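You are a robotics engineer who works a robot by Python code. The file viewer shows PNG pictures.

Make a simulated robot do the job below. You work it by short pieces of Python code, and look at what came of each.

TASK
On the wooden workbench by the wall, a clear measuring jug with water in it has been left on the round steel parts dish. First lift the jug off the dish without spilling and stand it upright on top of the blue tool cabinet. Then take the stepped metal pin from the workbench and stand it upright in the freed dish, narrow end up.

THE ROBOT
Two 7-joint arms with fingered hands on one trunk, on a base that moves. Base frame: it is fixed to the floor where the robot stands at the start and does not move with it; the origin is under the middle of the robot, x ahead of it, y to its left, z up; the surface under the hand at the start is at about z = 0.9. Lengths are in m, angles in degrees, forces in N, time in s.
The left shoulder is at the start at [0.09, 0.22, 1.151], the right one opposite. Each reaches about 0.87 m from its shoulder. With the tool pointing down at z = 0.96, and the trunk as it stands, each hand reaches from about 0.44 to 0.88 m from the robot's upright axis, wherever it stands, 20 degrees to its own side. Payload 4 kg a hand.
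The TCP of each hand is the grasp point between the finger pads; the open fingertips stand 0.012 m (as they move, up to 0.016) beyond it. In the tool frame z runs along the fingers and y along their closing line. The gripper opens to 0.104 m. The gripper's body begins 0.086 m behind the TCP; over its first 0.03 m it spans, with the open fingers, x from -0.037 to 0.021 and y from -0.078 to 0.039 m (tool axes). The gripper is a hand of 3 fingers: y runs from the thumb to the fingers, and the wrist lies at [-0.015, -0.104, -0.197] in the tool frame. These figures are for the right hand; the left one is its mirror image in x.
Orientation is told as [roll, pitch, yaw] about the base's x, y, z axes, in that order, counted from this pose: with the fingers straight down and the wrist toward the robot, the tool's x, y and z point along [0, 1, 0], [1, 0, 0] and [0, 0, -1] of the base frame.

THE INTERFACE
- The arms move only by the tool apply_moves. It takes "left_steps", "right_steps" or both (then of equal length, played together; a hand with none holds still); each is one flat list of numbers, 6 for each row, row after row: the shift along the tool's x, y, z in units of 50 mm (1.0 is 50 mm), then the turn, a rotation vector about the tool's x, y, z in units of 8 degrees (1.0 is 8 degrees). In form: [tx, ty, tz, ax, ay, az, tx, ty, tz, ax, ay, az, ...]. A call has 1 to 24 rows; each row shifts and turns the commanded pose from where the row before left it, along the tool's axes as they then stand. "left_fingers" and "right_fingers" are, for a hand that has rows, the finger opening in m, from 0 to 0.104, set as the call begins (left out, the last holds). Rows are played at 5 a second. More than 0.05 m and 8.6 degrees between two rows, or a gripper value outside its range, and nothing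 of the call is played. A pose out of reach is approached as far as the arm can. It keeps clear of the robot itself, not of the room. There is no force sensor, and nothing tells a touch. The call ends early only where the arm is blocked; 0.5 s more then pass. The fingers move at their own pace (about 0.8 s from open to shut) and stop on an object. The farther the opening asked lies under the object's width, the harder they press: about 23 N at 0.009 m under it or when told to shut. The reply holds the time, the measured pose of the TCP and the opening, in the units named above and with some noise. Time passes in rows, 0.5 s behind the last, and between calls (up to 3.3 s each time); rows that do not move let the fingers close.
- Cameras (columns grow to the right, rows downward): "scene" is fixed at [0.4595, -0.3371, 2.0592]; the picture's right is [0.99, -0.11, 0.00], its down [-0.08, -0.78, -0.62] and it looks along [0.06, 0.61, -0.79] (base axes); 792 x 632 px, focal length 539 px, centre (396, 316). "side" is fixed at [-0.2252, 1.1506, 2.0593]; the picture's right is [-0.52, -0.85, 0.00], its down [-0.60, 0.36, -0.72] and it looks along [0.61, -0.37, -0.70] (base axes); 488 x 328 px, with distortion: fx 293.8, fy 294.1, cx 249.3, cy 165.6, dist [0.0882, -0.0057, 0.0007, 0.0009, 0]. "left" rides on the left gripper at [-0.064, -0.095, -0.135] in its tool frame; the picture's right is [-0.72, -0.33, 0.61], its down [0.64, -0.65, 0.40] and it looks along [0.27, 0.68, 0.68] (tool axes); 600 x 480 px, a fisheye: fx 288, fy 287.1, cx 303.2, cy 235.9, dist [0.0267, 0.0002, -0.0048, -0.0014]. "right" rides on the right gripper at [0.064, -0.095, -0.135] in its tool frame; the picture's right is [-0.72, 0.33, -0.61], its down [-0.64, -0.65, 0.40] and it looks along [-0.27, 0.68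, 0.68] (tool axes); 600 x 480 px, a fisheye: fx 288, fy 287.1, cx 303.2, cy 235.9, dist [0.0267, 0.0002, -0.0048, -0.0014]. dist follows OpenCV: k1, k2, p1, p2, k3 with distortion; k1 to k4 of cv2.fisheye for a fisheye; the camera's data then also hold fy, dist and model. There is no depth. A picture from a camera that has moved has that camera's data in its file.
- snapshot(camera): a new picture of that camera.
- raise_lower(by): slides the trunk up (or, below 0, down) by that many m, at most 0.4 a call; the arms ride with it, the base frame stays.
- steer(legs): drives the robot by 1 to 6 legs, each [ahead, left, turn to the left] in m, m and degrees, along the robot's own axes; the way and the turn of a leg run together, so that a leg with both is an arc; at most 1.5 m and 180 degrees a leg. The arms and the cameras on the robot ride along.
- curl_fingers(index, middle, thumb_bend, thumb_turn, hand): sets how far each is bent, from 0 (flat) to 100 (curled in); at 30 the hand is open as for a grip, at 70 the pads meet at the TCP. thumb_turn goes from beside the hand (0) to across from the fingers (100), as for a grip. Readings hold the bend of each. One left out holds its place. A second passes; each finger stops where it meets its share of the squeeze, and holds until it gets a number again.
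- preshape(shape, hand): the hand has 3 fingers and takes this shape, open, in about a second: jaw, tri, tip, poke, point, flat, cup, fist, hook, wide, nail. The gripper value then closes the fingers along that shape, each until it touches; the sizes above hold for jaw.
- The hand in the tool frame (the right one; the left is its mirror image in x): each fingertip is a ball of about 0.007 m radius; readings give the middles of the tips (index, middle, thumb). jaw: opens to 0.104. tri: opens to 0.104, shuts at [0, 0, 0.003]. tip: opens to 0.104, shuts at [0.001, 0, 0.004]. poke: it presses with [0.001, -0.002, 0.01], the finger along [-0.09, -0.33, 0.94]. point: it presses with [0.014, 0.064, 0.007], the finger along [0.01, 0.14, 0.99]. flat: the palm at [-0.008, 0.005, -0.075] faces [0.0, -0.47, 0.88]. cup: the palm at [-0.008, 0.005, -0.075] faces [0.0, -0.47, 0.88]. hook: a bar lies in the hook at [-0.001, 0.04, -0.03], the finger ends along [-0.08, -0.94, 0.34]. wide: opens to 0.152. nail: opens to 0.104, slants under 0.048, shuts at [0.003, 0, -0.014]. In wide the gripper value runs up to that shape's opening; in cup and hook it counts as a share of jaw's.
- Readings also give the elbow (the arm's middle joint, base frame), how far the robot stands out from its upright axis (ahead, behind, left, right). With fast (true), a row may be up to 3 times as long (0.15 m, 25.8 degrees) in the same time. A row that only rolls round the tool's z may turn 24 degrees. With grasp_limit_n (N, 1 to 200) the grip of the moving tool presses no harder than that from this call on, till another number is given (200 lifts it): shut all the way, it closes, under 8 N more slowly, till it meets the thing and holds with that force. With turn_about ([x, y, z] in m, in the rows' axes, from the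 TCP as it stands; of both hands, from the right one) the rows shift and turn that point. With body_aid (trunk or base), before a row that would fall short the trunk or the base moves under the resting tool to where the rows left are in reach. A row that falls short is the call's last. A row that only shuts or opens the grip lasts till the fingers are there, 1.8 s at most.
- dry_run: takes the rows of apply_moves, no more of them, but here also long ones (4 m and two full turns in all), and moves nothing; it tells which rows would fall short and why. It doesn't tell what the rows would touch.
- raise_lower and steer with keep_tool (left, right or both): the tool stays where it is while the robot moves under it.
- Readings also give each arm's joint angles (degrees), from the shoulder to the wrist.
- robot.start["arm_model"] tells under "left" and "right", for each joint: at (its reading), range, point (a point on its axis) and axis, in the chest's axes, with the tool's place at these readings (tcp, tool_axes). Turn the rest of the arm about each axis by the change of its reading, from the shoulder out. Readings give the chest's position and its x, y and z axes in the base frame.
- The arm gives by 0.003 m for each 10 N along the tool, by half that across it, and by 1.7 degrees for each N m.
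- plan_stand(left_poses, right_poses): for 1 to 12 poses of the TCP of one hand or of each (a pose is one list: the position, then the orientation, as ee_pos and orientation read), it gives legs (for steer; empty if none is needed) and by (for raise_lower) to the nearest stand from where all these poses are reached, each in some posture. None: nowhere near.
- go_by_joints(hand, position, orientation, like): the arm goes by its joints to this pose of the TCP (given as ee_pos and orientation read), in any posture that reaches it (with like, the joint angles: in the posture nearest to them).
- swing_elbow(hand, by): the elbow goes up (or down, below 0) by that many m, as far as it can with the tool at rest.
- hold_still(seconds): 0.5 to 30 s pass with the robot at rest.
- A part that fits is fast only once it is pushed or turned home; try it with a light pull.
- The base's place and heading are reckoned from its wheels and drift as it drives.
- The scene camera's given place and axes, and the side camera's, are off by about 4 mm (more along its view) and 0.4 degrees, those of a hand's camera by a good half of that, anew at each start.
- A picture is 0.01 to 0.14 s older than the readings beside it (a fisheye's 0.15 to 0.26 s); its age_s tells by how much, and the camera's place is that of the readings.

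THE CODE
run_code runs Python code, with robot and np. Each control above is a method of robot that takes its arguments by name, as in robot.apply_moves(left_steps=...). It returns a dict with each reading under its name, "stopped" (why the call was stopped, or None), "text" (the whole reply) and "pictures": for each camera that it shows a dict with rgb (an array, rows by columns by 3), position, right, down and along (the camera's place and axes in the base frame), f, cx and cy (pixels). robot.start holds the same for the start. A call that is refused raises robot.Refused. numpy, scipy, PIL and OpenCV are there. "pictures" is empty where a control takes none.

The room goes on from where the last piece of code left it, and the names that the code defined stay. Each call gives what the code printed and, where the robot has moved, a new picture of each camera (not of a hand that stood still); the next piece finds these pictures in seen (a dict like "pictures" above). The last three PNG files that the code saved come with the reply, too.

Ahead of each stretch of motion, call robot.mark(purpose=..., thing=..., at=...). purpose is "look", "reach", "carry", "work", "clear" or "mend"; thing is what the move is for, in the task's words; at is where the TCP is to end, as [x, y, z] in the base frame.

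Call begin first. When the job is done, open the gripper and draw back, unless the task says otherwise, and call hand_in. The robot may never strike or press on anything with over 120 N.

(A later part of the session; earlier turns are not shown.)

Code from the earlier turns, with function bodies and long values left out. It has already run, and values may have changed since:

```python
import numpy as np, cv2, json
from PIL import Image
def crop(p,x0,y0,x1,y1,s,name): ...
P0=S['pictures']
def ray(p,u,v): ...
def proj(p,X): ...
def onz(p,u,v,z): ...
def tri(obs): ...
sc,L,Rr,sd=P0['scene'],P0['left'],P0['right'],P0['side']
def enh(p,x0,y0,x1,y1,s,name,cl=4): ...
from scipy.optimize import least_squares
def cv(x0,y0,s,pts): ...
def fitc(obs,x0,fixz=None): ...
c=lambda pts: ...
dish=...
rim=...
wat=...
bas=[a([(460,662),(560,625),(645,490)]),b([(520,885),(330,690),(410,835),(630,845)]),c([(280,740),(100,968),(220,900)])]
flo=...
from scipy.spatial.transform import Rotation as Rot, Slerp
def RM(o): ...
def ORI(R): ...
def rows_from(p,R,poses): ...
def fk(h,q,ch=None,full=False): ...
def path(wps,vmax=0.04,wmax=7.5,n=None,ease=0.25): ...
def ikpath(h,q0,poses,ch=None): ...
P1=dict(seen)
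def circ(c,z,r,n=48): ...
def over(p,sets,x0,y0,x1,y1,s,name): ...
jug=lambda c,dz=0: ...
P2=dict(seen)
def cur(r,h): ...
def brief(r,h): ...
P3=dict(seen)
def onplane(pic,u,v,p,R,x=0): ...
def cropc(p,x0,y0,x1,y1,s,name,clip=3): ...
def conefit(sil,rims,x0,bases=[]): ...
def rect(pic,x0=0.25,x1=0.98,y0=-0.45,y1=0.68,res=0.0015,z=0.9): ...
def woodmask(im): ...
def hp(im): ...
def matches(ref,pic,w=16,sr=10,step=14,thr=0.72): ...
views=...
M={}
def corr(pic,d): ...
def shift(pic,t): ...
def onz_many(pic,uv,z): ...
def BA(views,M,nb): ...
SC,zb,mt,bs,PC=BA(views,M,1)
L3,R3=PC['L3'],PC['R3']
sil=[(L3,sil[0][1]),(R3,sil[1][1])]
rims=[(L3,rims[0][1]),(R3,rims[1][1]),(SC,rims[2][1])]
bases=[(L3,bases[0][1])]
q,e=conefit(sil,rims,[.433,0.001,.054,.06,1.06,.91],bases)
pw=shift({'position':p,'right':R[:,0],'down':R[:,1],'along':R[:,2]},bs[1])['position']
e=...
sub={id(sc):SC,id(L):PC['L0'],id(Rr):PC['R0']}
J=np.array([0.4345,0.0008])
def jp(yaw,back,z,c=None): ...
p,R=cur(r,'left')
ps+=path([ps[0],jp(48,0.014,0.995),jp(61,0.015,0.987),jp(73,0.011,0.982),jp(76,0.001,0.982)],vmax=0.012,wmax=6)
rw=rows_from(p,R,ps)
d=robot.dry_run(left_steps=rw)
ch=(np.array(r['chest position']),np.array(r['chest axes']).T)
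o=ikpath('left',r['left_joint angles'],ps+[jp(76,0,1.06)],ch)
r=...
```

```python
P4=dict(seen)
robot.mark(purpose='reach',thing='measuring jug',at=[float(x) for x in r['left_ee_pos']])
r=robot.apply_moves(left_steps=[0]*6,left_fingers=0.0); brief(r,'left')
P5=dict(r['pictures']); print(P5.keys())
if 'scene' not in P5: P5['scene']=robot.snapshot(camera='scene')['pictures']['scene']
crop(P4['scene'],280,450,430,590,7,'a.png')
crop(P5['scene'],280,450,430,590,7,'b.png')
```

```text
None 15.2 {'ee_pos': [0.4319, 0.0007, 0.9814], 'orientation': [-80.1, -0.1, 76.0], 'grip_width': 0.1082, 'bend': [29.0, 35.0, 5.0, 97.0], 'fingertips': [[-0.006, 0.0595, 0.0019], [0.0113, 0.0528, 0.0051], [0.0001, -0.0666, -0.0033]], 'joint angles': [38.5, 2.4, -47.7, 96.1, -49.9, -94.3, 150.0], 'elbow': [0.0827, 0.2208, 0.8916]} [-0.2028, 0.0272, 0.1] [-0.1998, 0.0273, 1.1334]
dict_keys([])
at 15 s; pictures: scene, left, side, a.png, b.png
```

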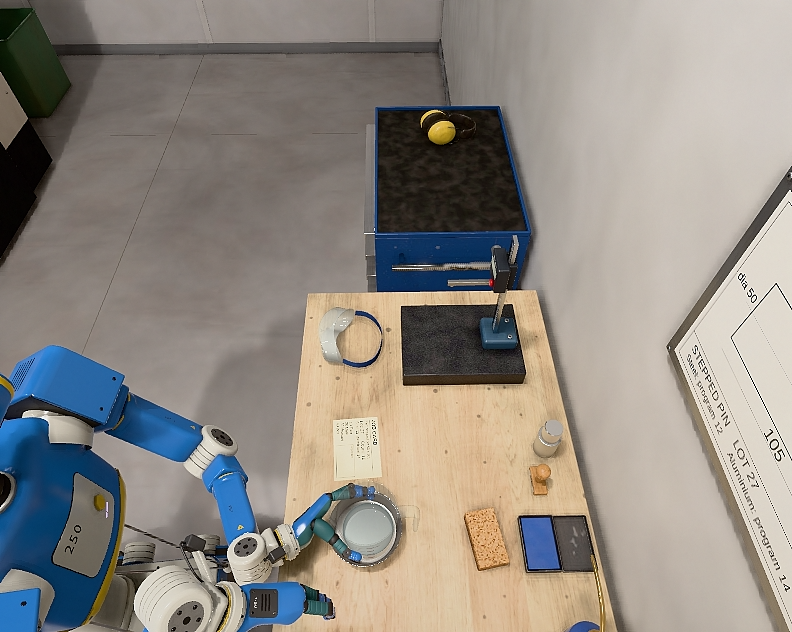

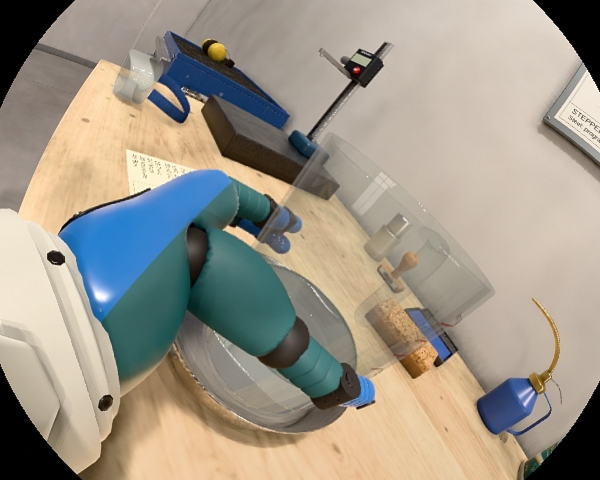

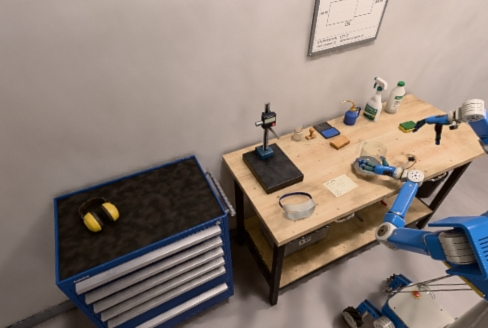

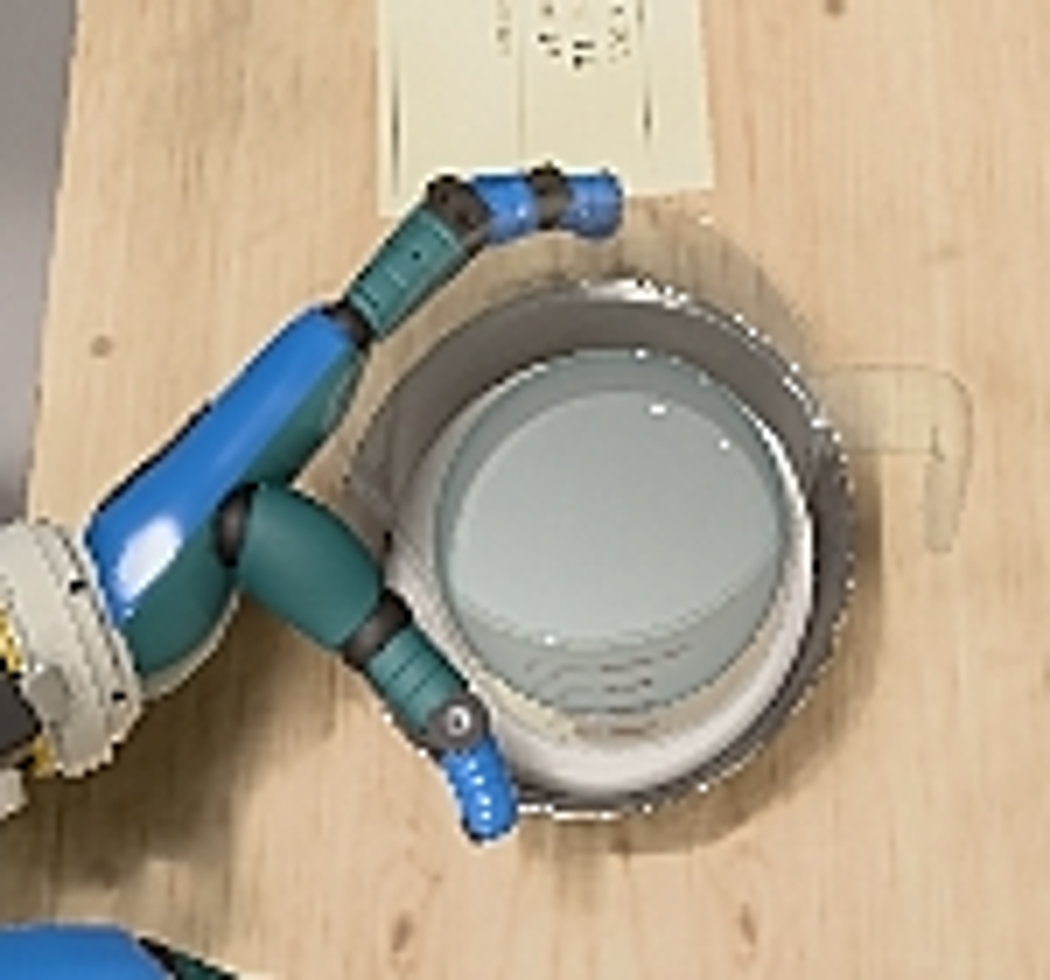

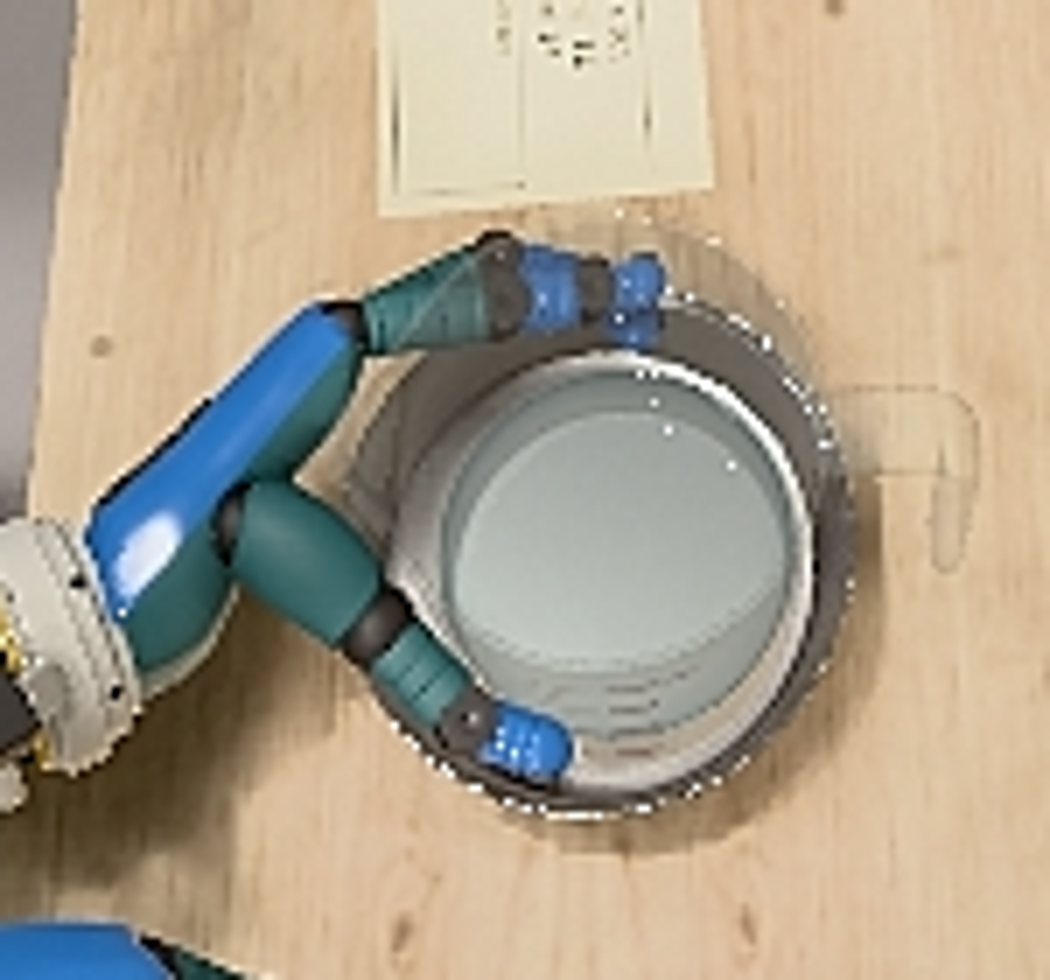

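```python
P5=dict(seen); r5=r
p,R=cur(r,'left')
robot.mark(purpose='carry',thing='measuring jug',at=[0.64,0.95,1.04])
ps=path([(p,R),(p+[0,0,0.028],R)],n=4,ease=0.4)
r=robot.apply_moves(left_steps=rows_from(p,R,ps)); brief(r,'left')
P6={'left':robot.snapshot(camera='left')['pictures']['left']}
Image.fromarray(np.hstack([cv2.resize(x['left']['rgb'][110:450,150:510],None,fx=2,fy=2,interpolation=cv2.INTER_CUBIC) for x in (P5,P6)])).save('a.png')
```

```text
None 17.0 {'ee_pos': [0.4326, -0.0011, 1.0083], 'orientation': [-80.0, -0.1, 76.0], 'grip_width': 0.1039, 'bend': [31.0, 34.0, 36.0, 97.0], 'fingertips': [[-0.0049, 0.0574, 0.0023], [0.0123, 0.0548, 0.0034], [0.0003, -0.0621, -0.0003]], 'joint angles': [40.7, 2.2, -46.3, 98.3, -48.6, -96.2, 146.6], 'elbow': [0.0961, 0.2167, 0.9019]} [-0.2028, 0.0271, 0.1] [-0.1982, 0.0275, 1.1336]
at 17 s; pictures: scene, left, side, a.png
```

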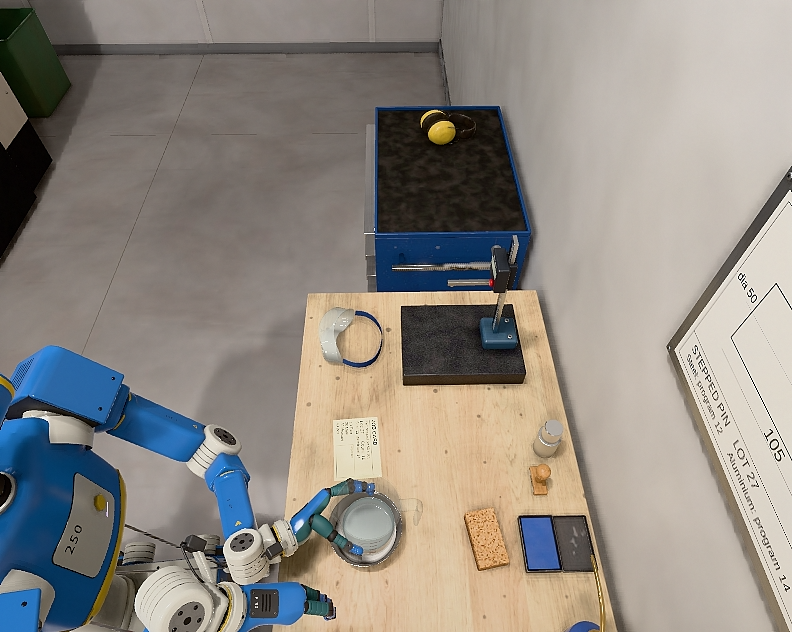

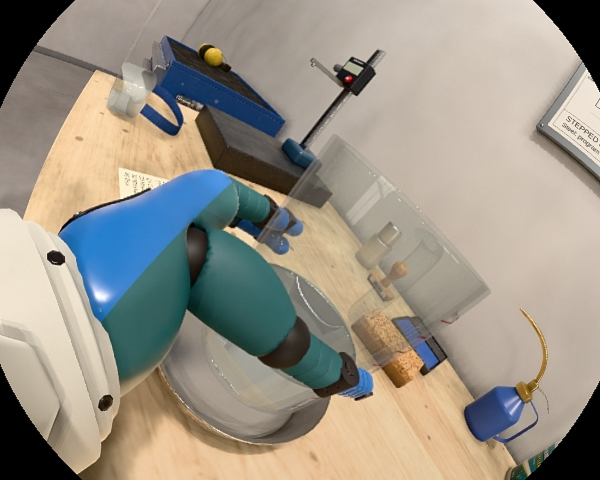

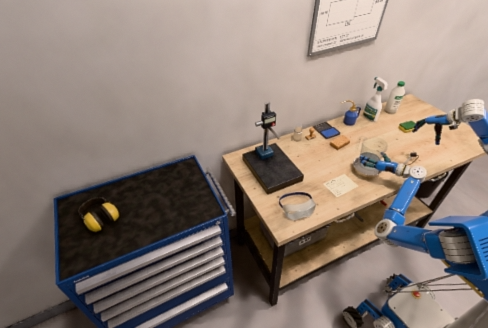

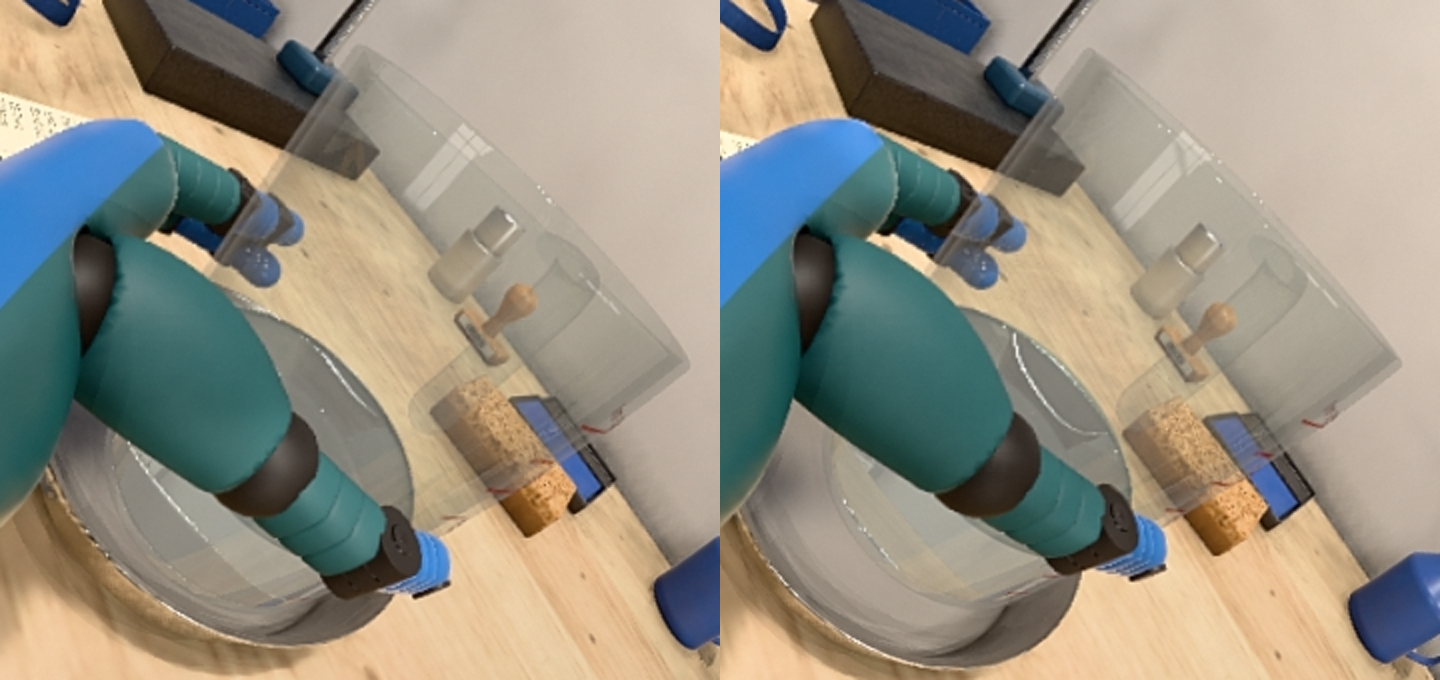

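```python
P6b=dict(seen); r6=r
print(np.abs(P6b['left']['rgb'].astype(int)-P6['left']['rgb']).mean())
cropc(P5['left'],180,120,510,440,3,'a.png',2)
cropc(P6b['left'],180,120,510,440,3,'b.png',2)
P6b['right']=robot.snapshot(camera='right')['pictures']['right']
Image.fromarray(np.hstack([cv2.resize(P6b['scene']['rgb'][470:580,315:430],None,fx=7,fy=7,interpolation=cv2.INTER_CUBIC),cv2.resize(P6b['right']['rgb'][70:224,80:240],None,fx=5,fy=5,interpolation=cv2.INTER_CUBIC)])).save('c.png')
```

```text
5.0961944444444445
at 17 s; pictures: a.png, b.png, c.png
```

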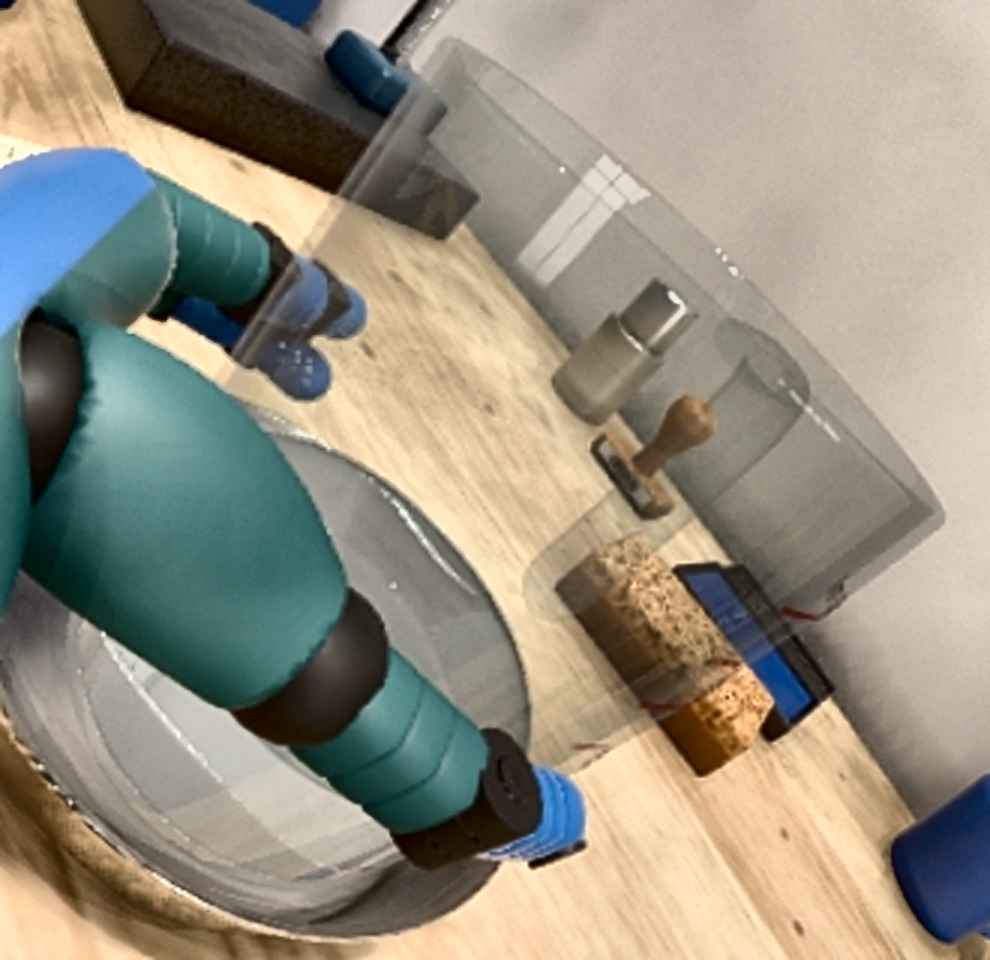

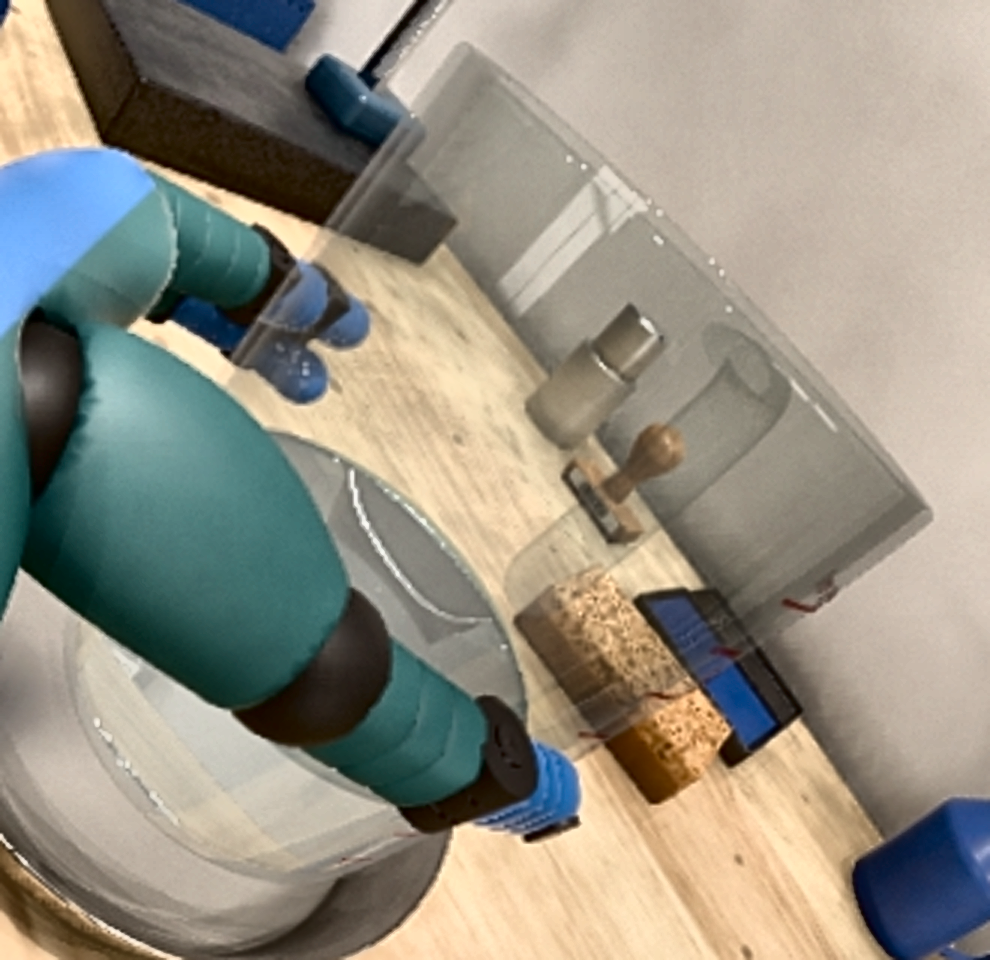

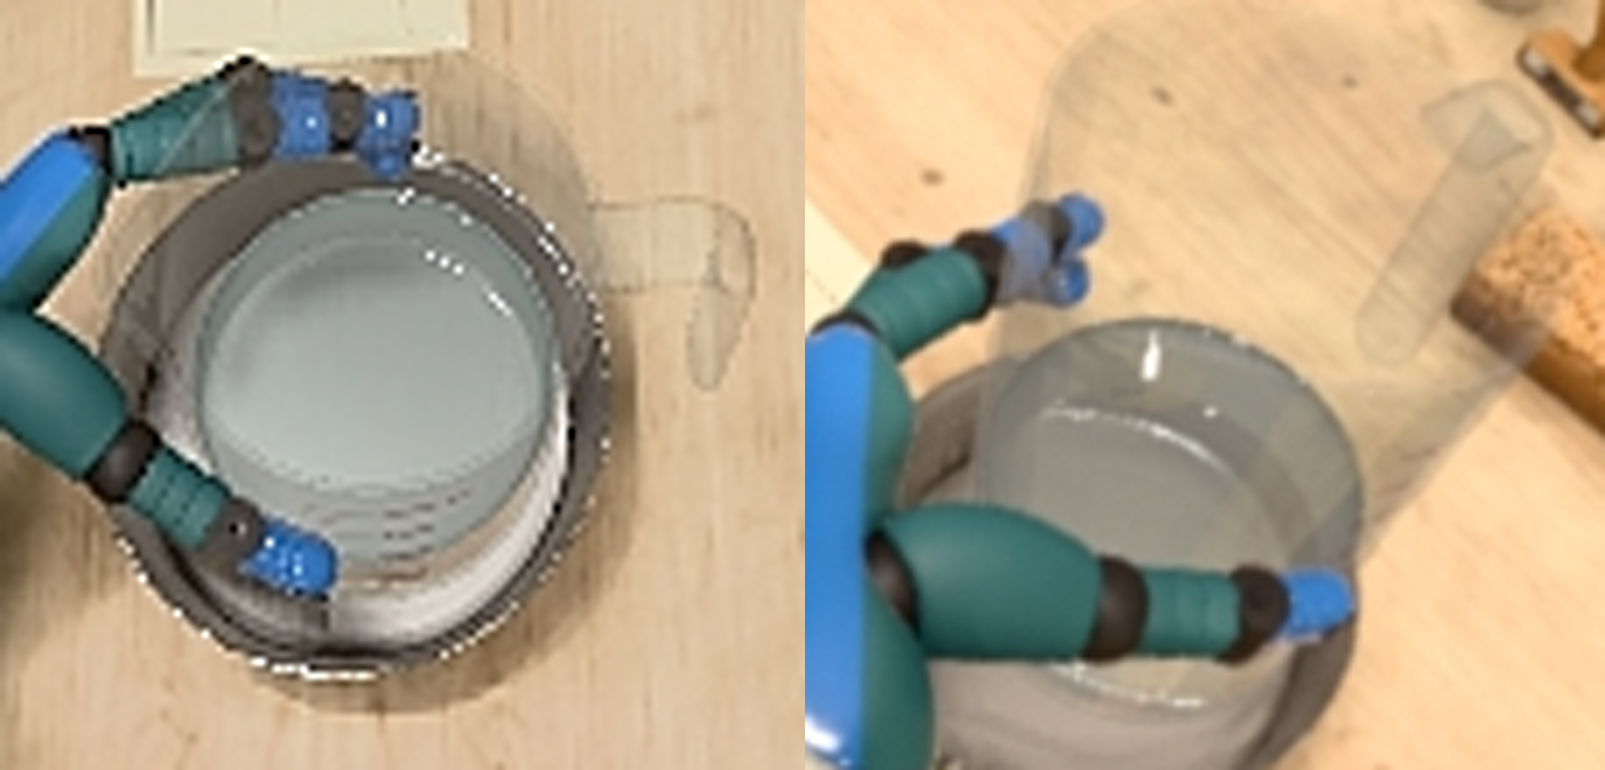

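```python
def refine(pic,h,ref=None,prior=(.003,.3)):
    """correct a hand picture's pose by the bench grain, against the calibrated scene camera"""
    pic=corr(pic,mt[h]); m=matches(ref or SC,pic)
    if len(m)<15: print('few matches',len(m)); return pic
    X=onz_many(ref or SC,np.array([x[0] for x in m]),zb); uv=np.array([x[1] for x in m])
    sg=np.r_[[prior[0]]*3,[np.radians(prior[1])]*3]
    s=least_squares(lambda y:np.r_[y,((proj(corr(pic,y*sg),X)-uv)/.6).ravel()],np.zeros(6),loss='soft_l1')
    q=corr(pic,s.x*sg); print('refine',len(m),'rms',round(s.fun[6:].std()*.6,2),'dpos',np.round(q['position']-pic['position'],4),'drot',np.round(np.degrees((s.x*sg)[3:]),2)); return q
L6=refine(P6b['left'],'left')
print('scriber',tri([(SC,448,283),(L6,311,61)]))
print('goggle top',tri([(SC,337,309),(L6,128,63)]))
print('cab near-front',tri([(SC,375.5,233.5),(L6,168,67)]))
print('cab near-back',tri([(SC,530.5,232),(L6,285,121)]))
print('cab far-front',tri([(SC,375.5,107),(L6,165,37)]))
crop(L6,100,25,320,150,5,'a.png')
```

```text
refine 101 rms 0.37 dpos [ 0.0002  0.0034 -0.0003] drot [ 0.16 -0.08 -0.01]
scriber (array([0.65778507, 0.44611821, 1.15679594]), [0.0, 0.0])
goggle top (array([0.38292305, 0.56123544, 0.96016219]), [0.0158, 0.0158])
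cab near-front (array([0.52219193, 0.85365083, 0.93757097]), [0.0014, 0.0014])
cab near-back (array([0.97271473, 0.78188839, 0.96766042]), [0.0013, 0.0013])
cab far-front (array([0.58144316, 1.498111  , 0.9607852 ]), [0.0036, 0.0036])
at 17 s; pictures: a.png
```

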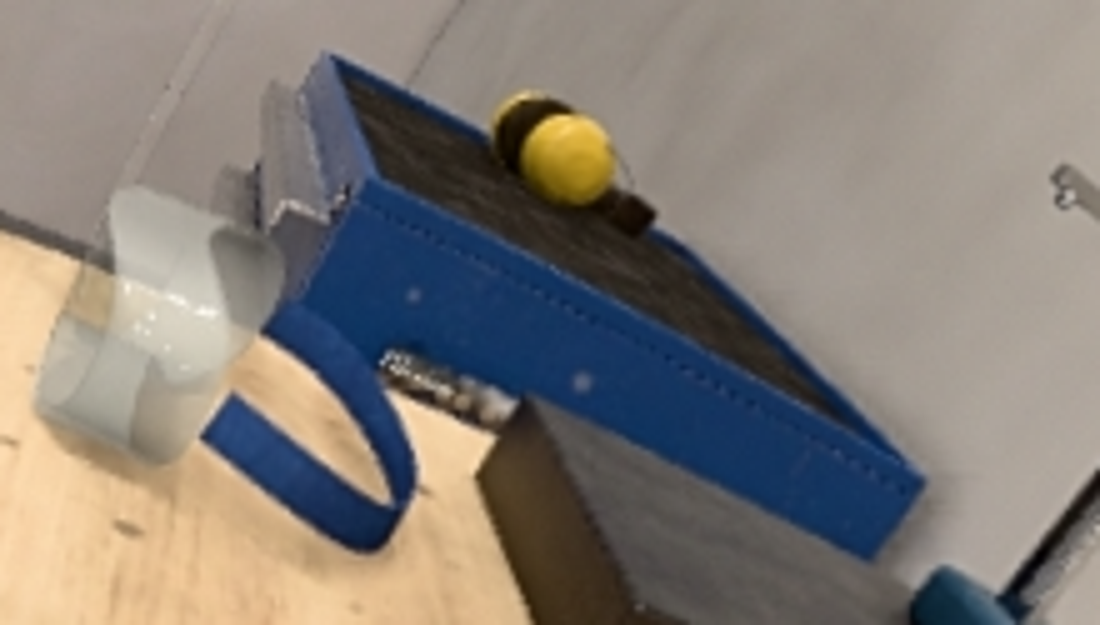

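```python
for a_,b_ in [((375.5,233.5),(174,60.1)),((530.5,232),(284.5,120.5)),((375.5,107),(165.3,34.9))]: print(tri([(SC,*a_),(L6,*b_)]))
crop(P1['left'],470,290,600,460,6,'a.png')
crop(P6b['side'],250,220,450,328,5,'b.png')
print('wheels L1',onz(PC['L1'],500,392,0.07),onz(PC['L1'],585,322,0.07),onz(PC['L1'],510,410,0.07))
print('wheel scene',onz(SC,279,545,0.08),onz(SC,262,535,0.08))
print('leg',onz(PC['L1'],407,378,0.0),onz(sd,273,305,0.0))
p,R=cur(r,'left')
Rc=RM([-80,0,90])
wps=[(p,R),(p+[0.002,0.01,0.05],R),(np.array([0.445,0.12,1.105]),RM([-80,0,76])),(np.array([0.455,0.40,1.118]),RM([-80,0,80])),(np.array([0.45,0.70,1.118]),Rc)]
psC=path(wps,vmax=0.04,n=24,ease=0.22)
print(len(psC),np.round([x[0] for x in psC],3))
print(robot.dry_run(left_steps=rows_from(p,R,psC))['text'])
ch=(np.array(r['chest position']),np.array(r['chest axes']).T)
o=ikpath('left',r['left_joint angles'],psC+[(np.array([0.45,0.70,1.04]),Rc)],ch)
for x in o[::3]: print(np.round(x[0]),np.round(x[2],2))
```

```text
(array([0.51982194, 0.82065458, 0.96902365]), [0.0019, 0.0019])
(array([0.97194148, 0.78307819, 0.96766735]), [0.0026, 0.0026])
(array([0.57729314, 1.48242356, 0.97129081]), [0.0004, 0.0004])
wheels L1 [0.08533284 0.2547831  0.07      ] [ 0.07994867 -0.18923787  0.07      ] [-0.00401255  0.25799166  0.07      ]
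wheel scene [0.11005245 0.23182196 0.08      ] [0.04944928 0.27210857 0.08      ]
leg [0.37380133 0.5847163  0.        ] [0.36431872 0.60685197 0.        ]
24 [[ 4.330e-01 -1.000e-03  1.015e+00]
 [ 4.330e-01  1.000e-03  1.033e+00]
 [ 4.340e-01  8.000e-03  1.056e+00]
 [ 4.370e-01  2.400e-02  1.074e+00]
 [ 4.400e-01  5.900e-02  1.091e+00]
 [ 4.440e-01  1.000e-01  1.102e+00]
 [ 4.460e-01  1.370e-01  1.107e+00]
 [ 4.480e-01  1.730e-01  1.110e+00]
 [ 4.500e-01  2.100e-01  1.112e+00]
 [ 4.510e-01  2.480e-01  1.114e+00]
 [ 4.530e-01  2.860e-01  1.116e+00]
 [ 4.540e-01  3.230e-01  1.117e+00]
 [ 4.550e-01  3.610e-01  1.118e+00]
 [ 4.550e-01  3.990e-01  1.118e+00]
 [ 4.550e-01  4.360e-01  1.118e+00]
 [ 4.550e-01  4.730e-01  1.118e+00]
 [ 4.550e-01  5.110e-01  1.118e+00]
 [ 4.540e-01  5.480e-01  1.118e+00]
 [ 4.540e-01  5.850e-01  1.118e+00]
 [ 4.530e-01  6.210e-01  1.118e+00]
 [ 4.520e-01  6.530e-01  1.118e+00]
 [ 4.510e-01  6.790e-01  1.118e+00]
 [ 4.500e-01  6.950e-01  1.118e+00]
 [ 4.500e-01  7.000e-01  1.118e+00]]
every row is in reach
left fingertips at the last pose, as now bent (base frame): [[0.452, 0.759, 1.122], [0.45, 0.756, 1.105], [0.449, 0.639, 1.118]]
[ 41.   2. -46.  98. -48. -96. 146.] [0.1  0.21 0.9 ]
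[ 45.   4. -40. 104. -45. -99. 138.] [0.12 0.22 0.92]
[ 41.  16. -29. 117. -35. -95. 130.] [0.11 0.3  0.92]
[ 34.  26. -16. 122. -23. -88. 126.] [0.08 0.36 0.91]
[ 27.  35.  -3. 121. -12. -79. 124.] [0.04 0.42 0.92]
[ 21.  42.   9. 115.  -1. -68. 121.] [0.01 0.46 0.93]
[ 18.  48.  17. 103.   6. -58. 117.] [-0.01  0.49  0.95]
[ 19.  53.  21.  89.  11. -49. 114.] [-0.02  0.51  0.98]
[ 15.  48.  22.  84.   6. -39. 115.] [-0.03  0.49  0.94]
at 17 s; pictures: scene, side, a.png, b.png
```

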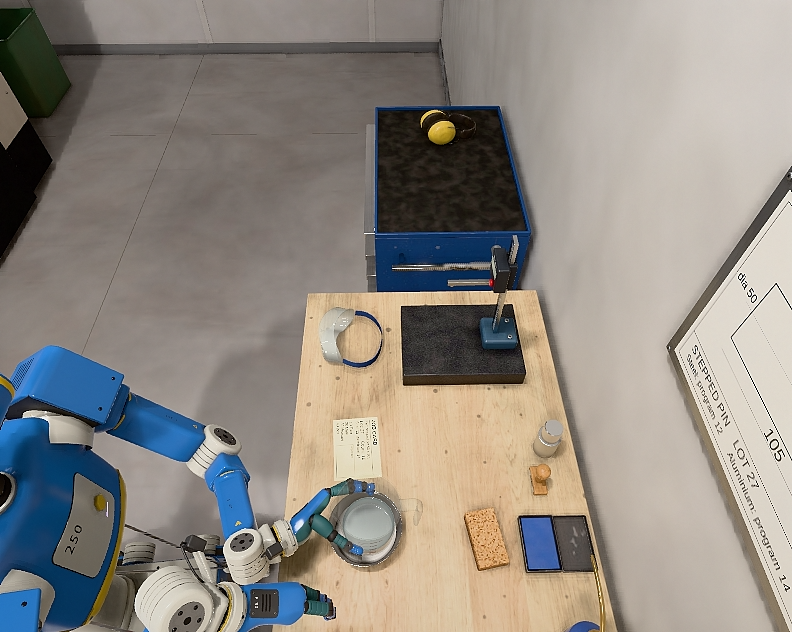

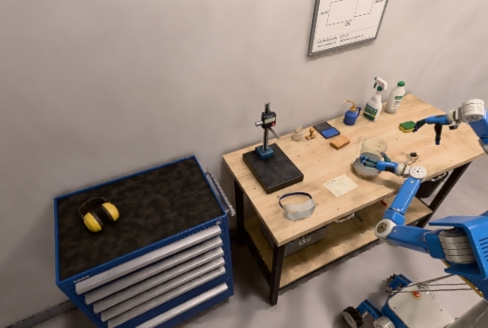

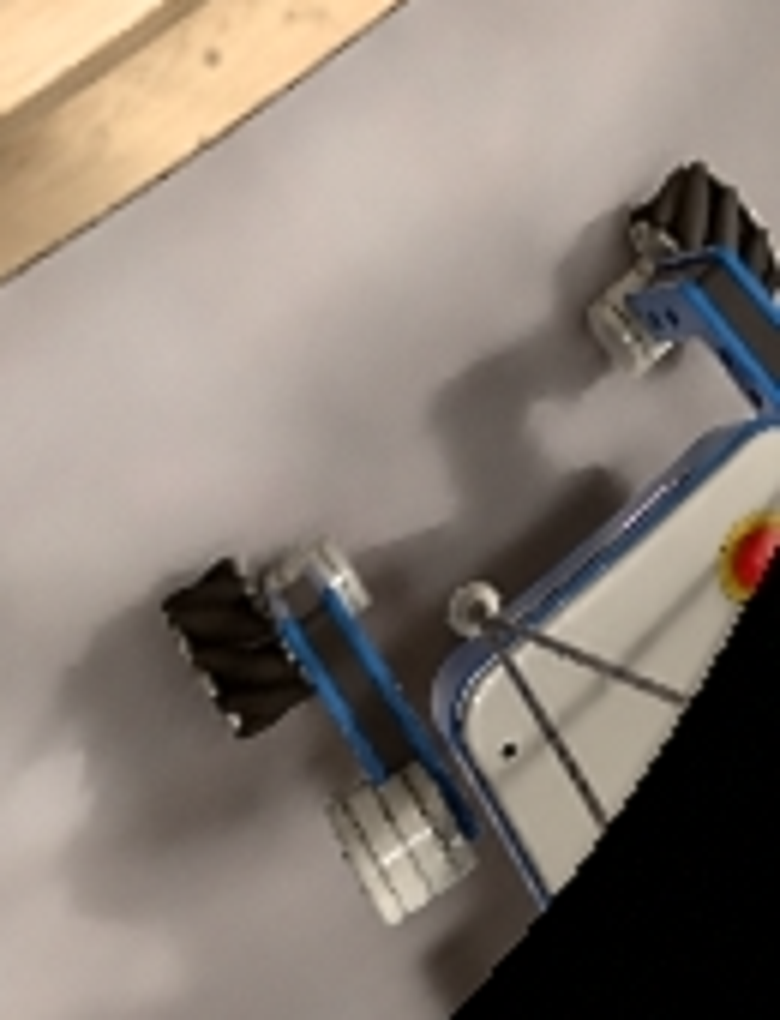

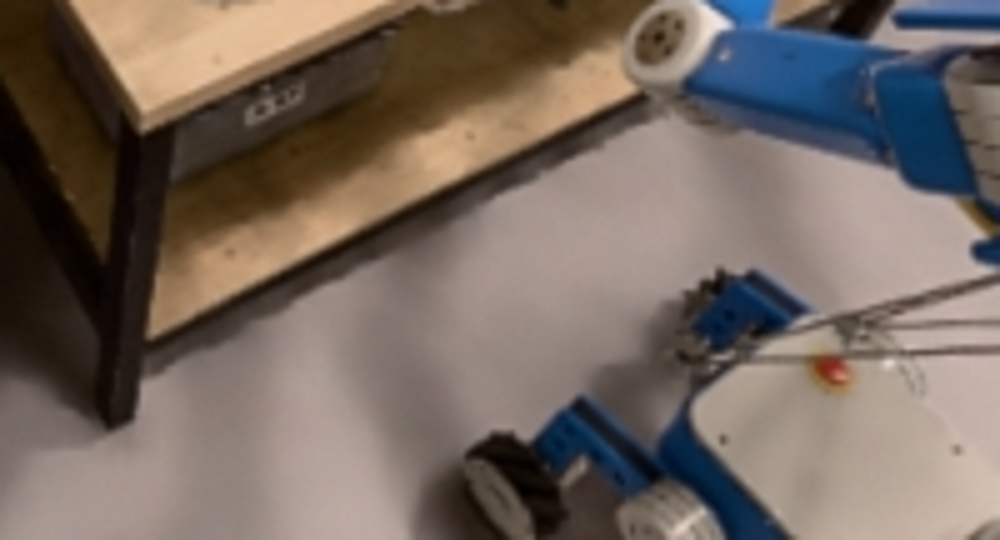

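```python
robot.mark(purpose='carry',thing='measuring jug',at=[0.64,0.95,1.04])
r=robot.apply_moves(left_steps=rows_from(p,R,psC)); brief(r,'left')
P7={'left':robot.snapshot(camera='left')['pictures']['left']}
Image.fromarray(np.hstack([cv2.resize(x['left']['rgb'][110:450,150:510],None,fx=2,fy=2,interpolation=cv2.INTER_CUBIC) for x in (P6b,P7)])).save('a.png')
```

```text
None 22.9 {'ee_pos': [0.4475, 0.7011, 1.1168], 'orientation': [-80.0, 0.2, 90.3], 'grip_width': 0.0974, 'bend': [31.0, 32.0, 37.0, 97.0], 'fingertips': [[-0.0063, 0.0595, 0.0027], [0.0116, 0.0564, 0.0044], [0.0006, -0.0596, 0.0015]], 'joint angles': [19.1, 54.3, 22.2, 87.0, 11.8, -48.2, 112.8], 'elbow': [-0.0192, 0.5119, 0.9811]} [-0.2028, 0.0271, 0.1] [-0.1976, 0.0316, 1.1324]
at 23 s; pictures: scene, left, side, a.png
```

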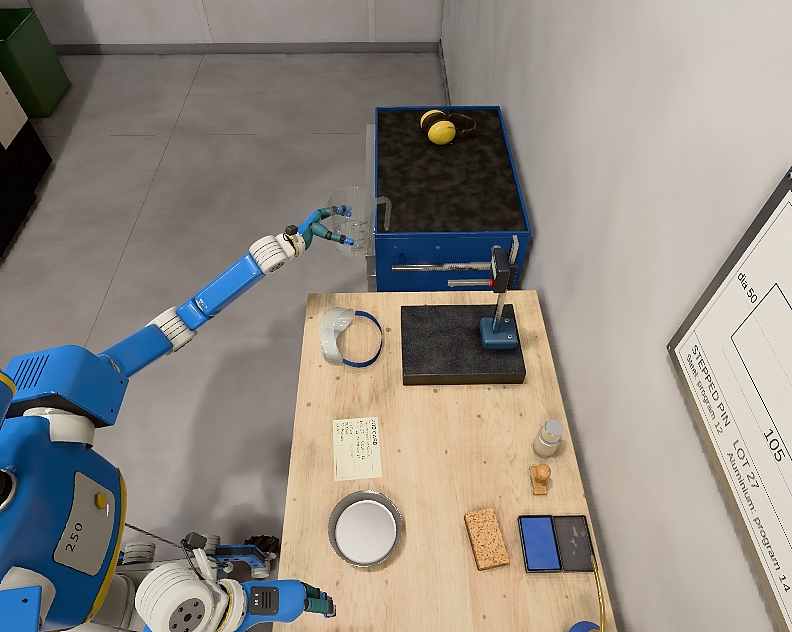

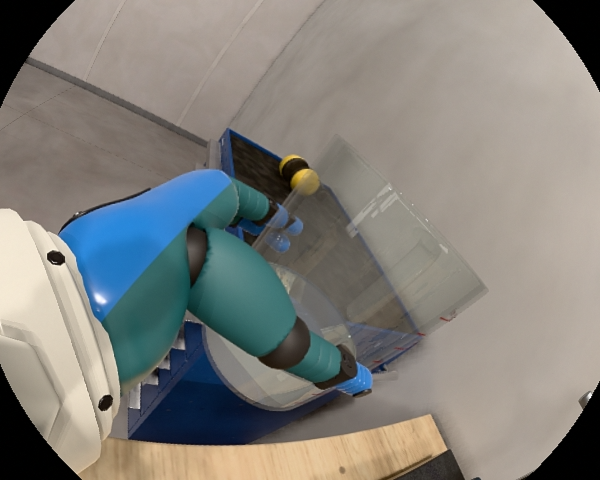

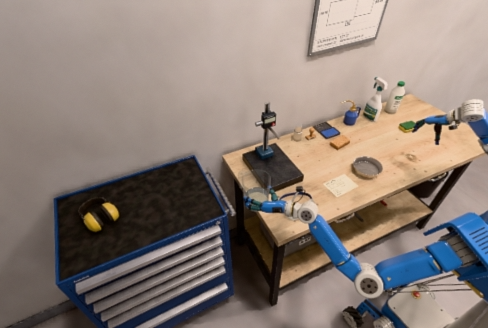

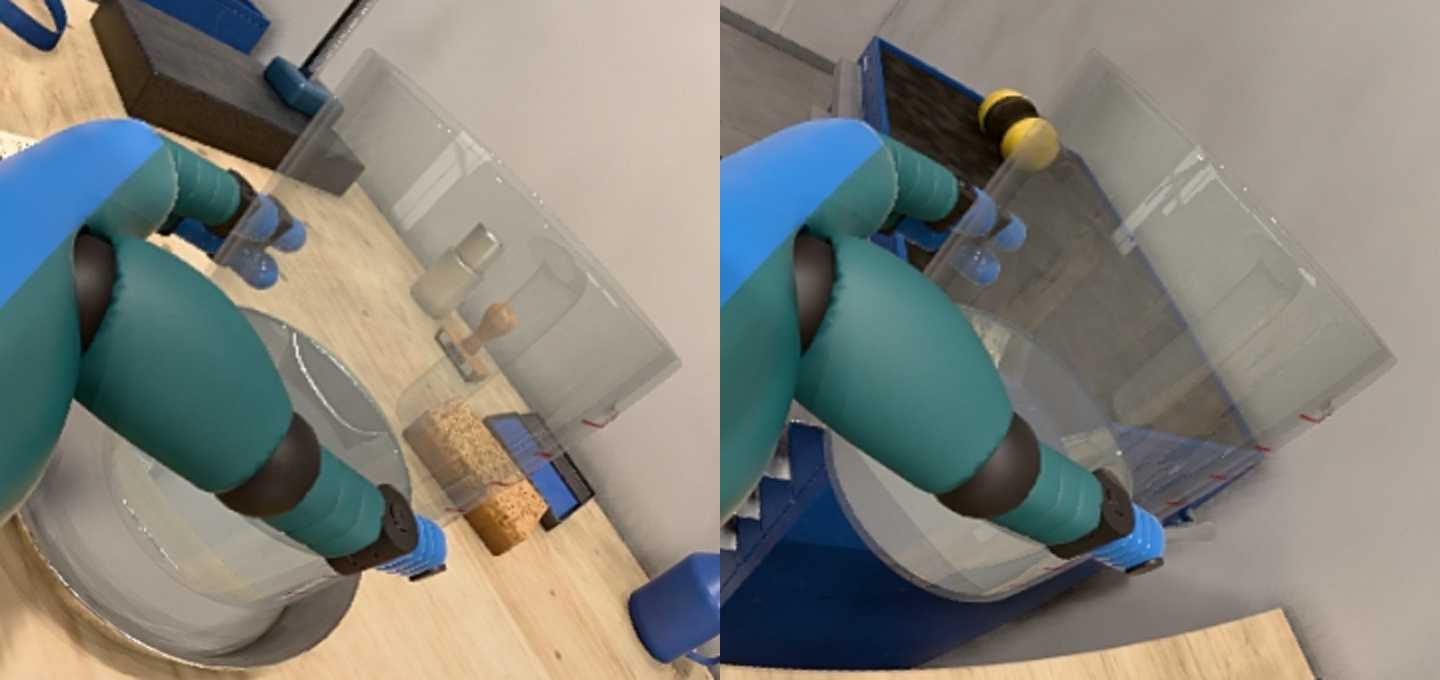

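```python
P7=dict(seen); r7=r
cropc(P7['left'],180,120,510,440,3,'a.png',2)
crop(P7['left'],205,115,295,195,11,'b.png')
Image.fromarray(np.hstack([cv2.resize(P7['scene']['rgb'][175:270,300:405],None,fx=8,fy=8,interpolation=cv2.INTER_CUBIC),cv2.resize(P7['scene']['rgb'][480:575,320:415],None,fx=8,fy=8,interpolation=cv2.INTER_CUBIC)])).save('c.png')
```

```text
at 23 s; pictures: a.png, b.png, c.png
```

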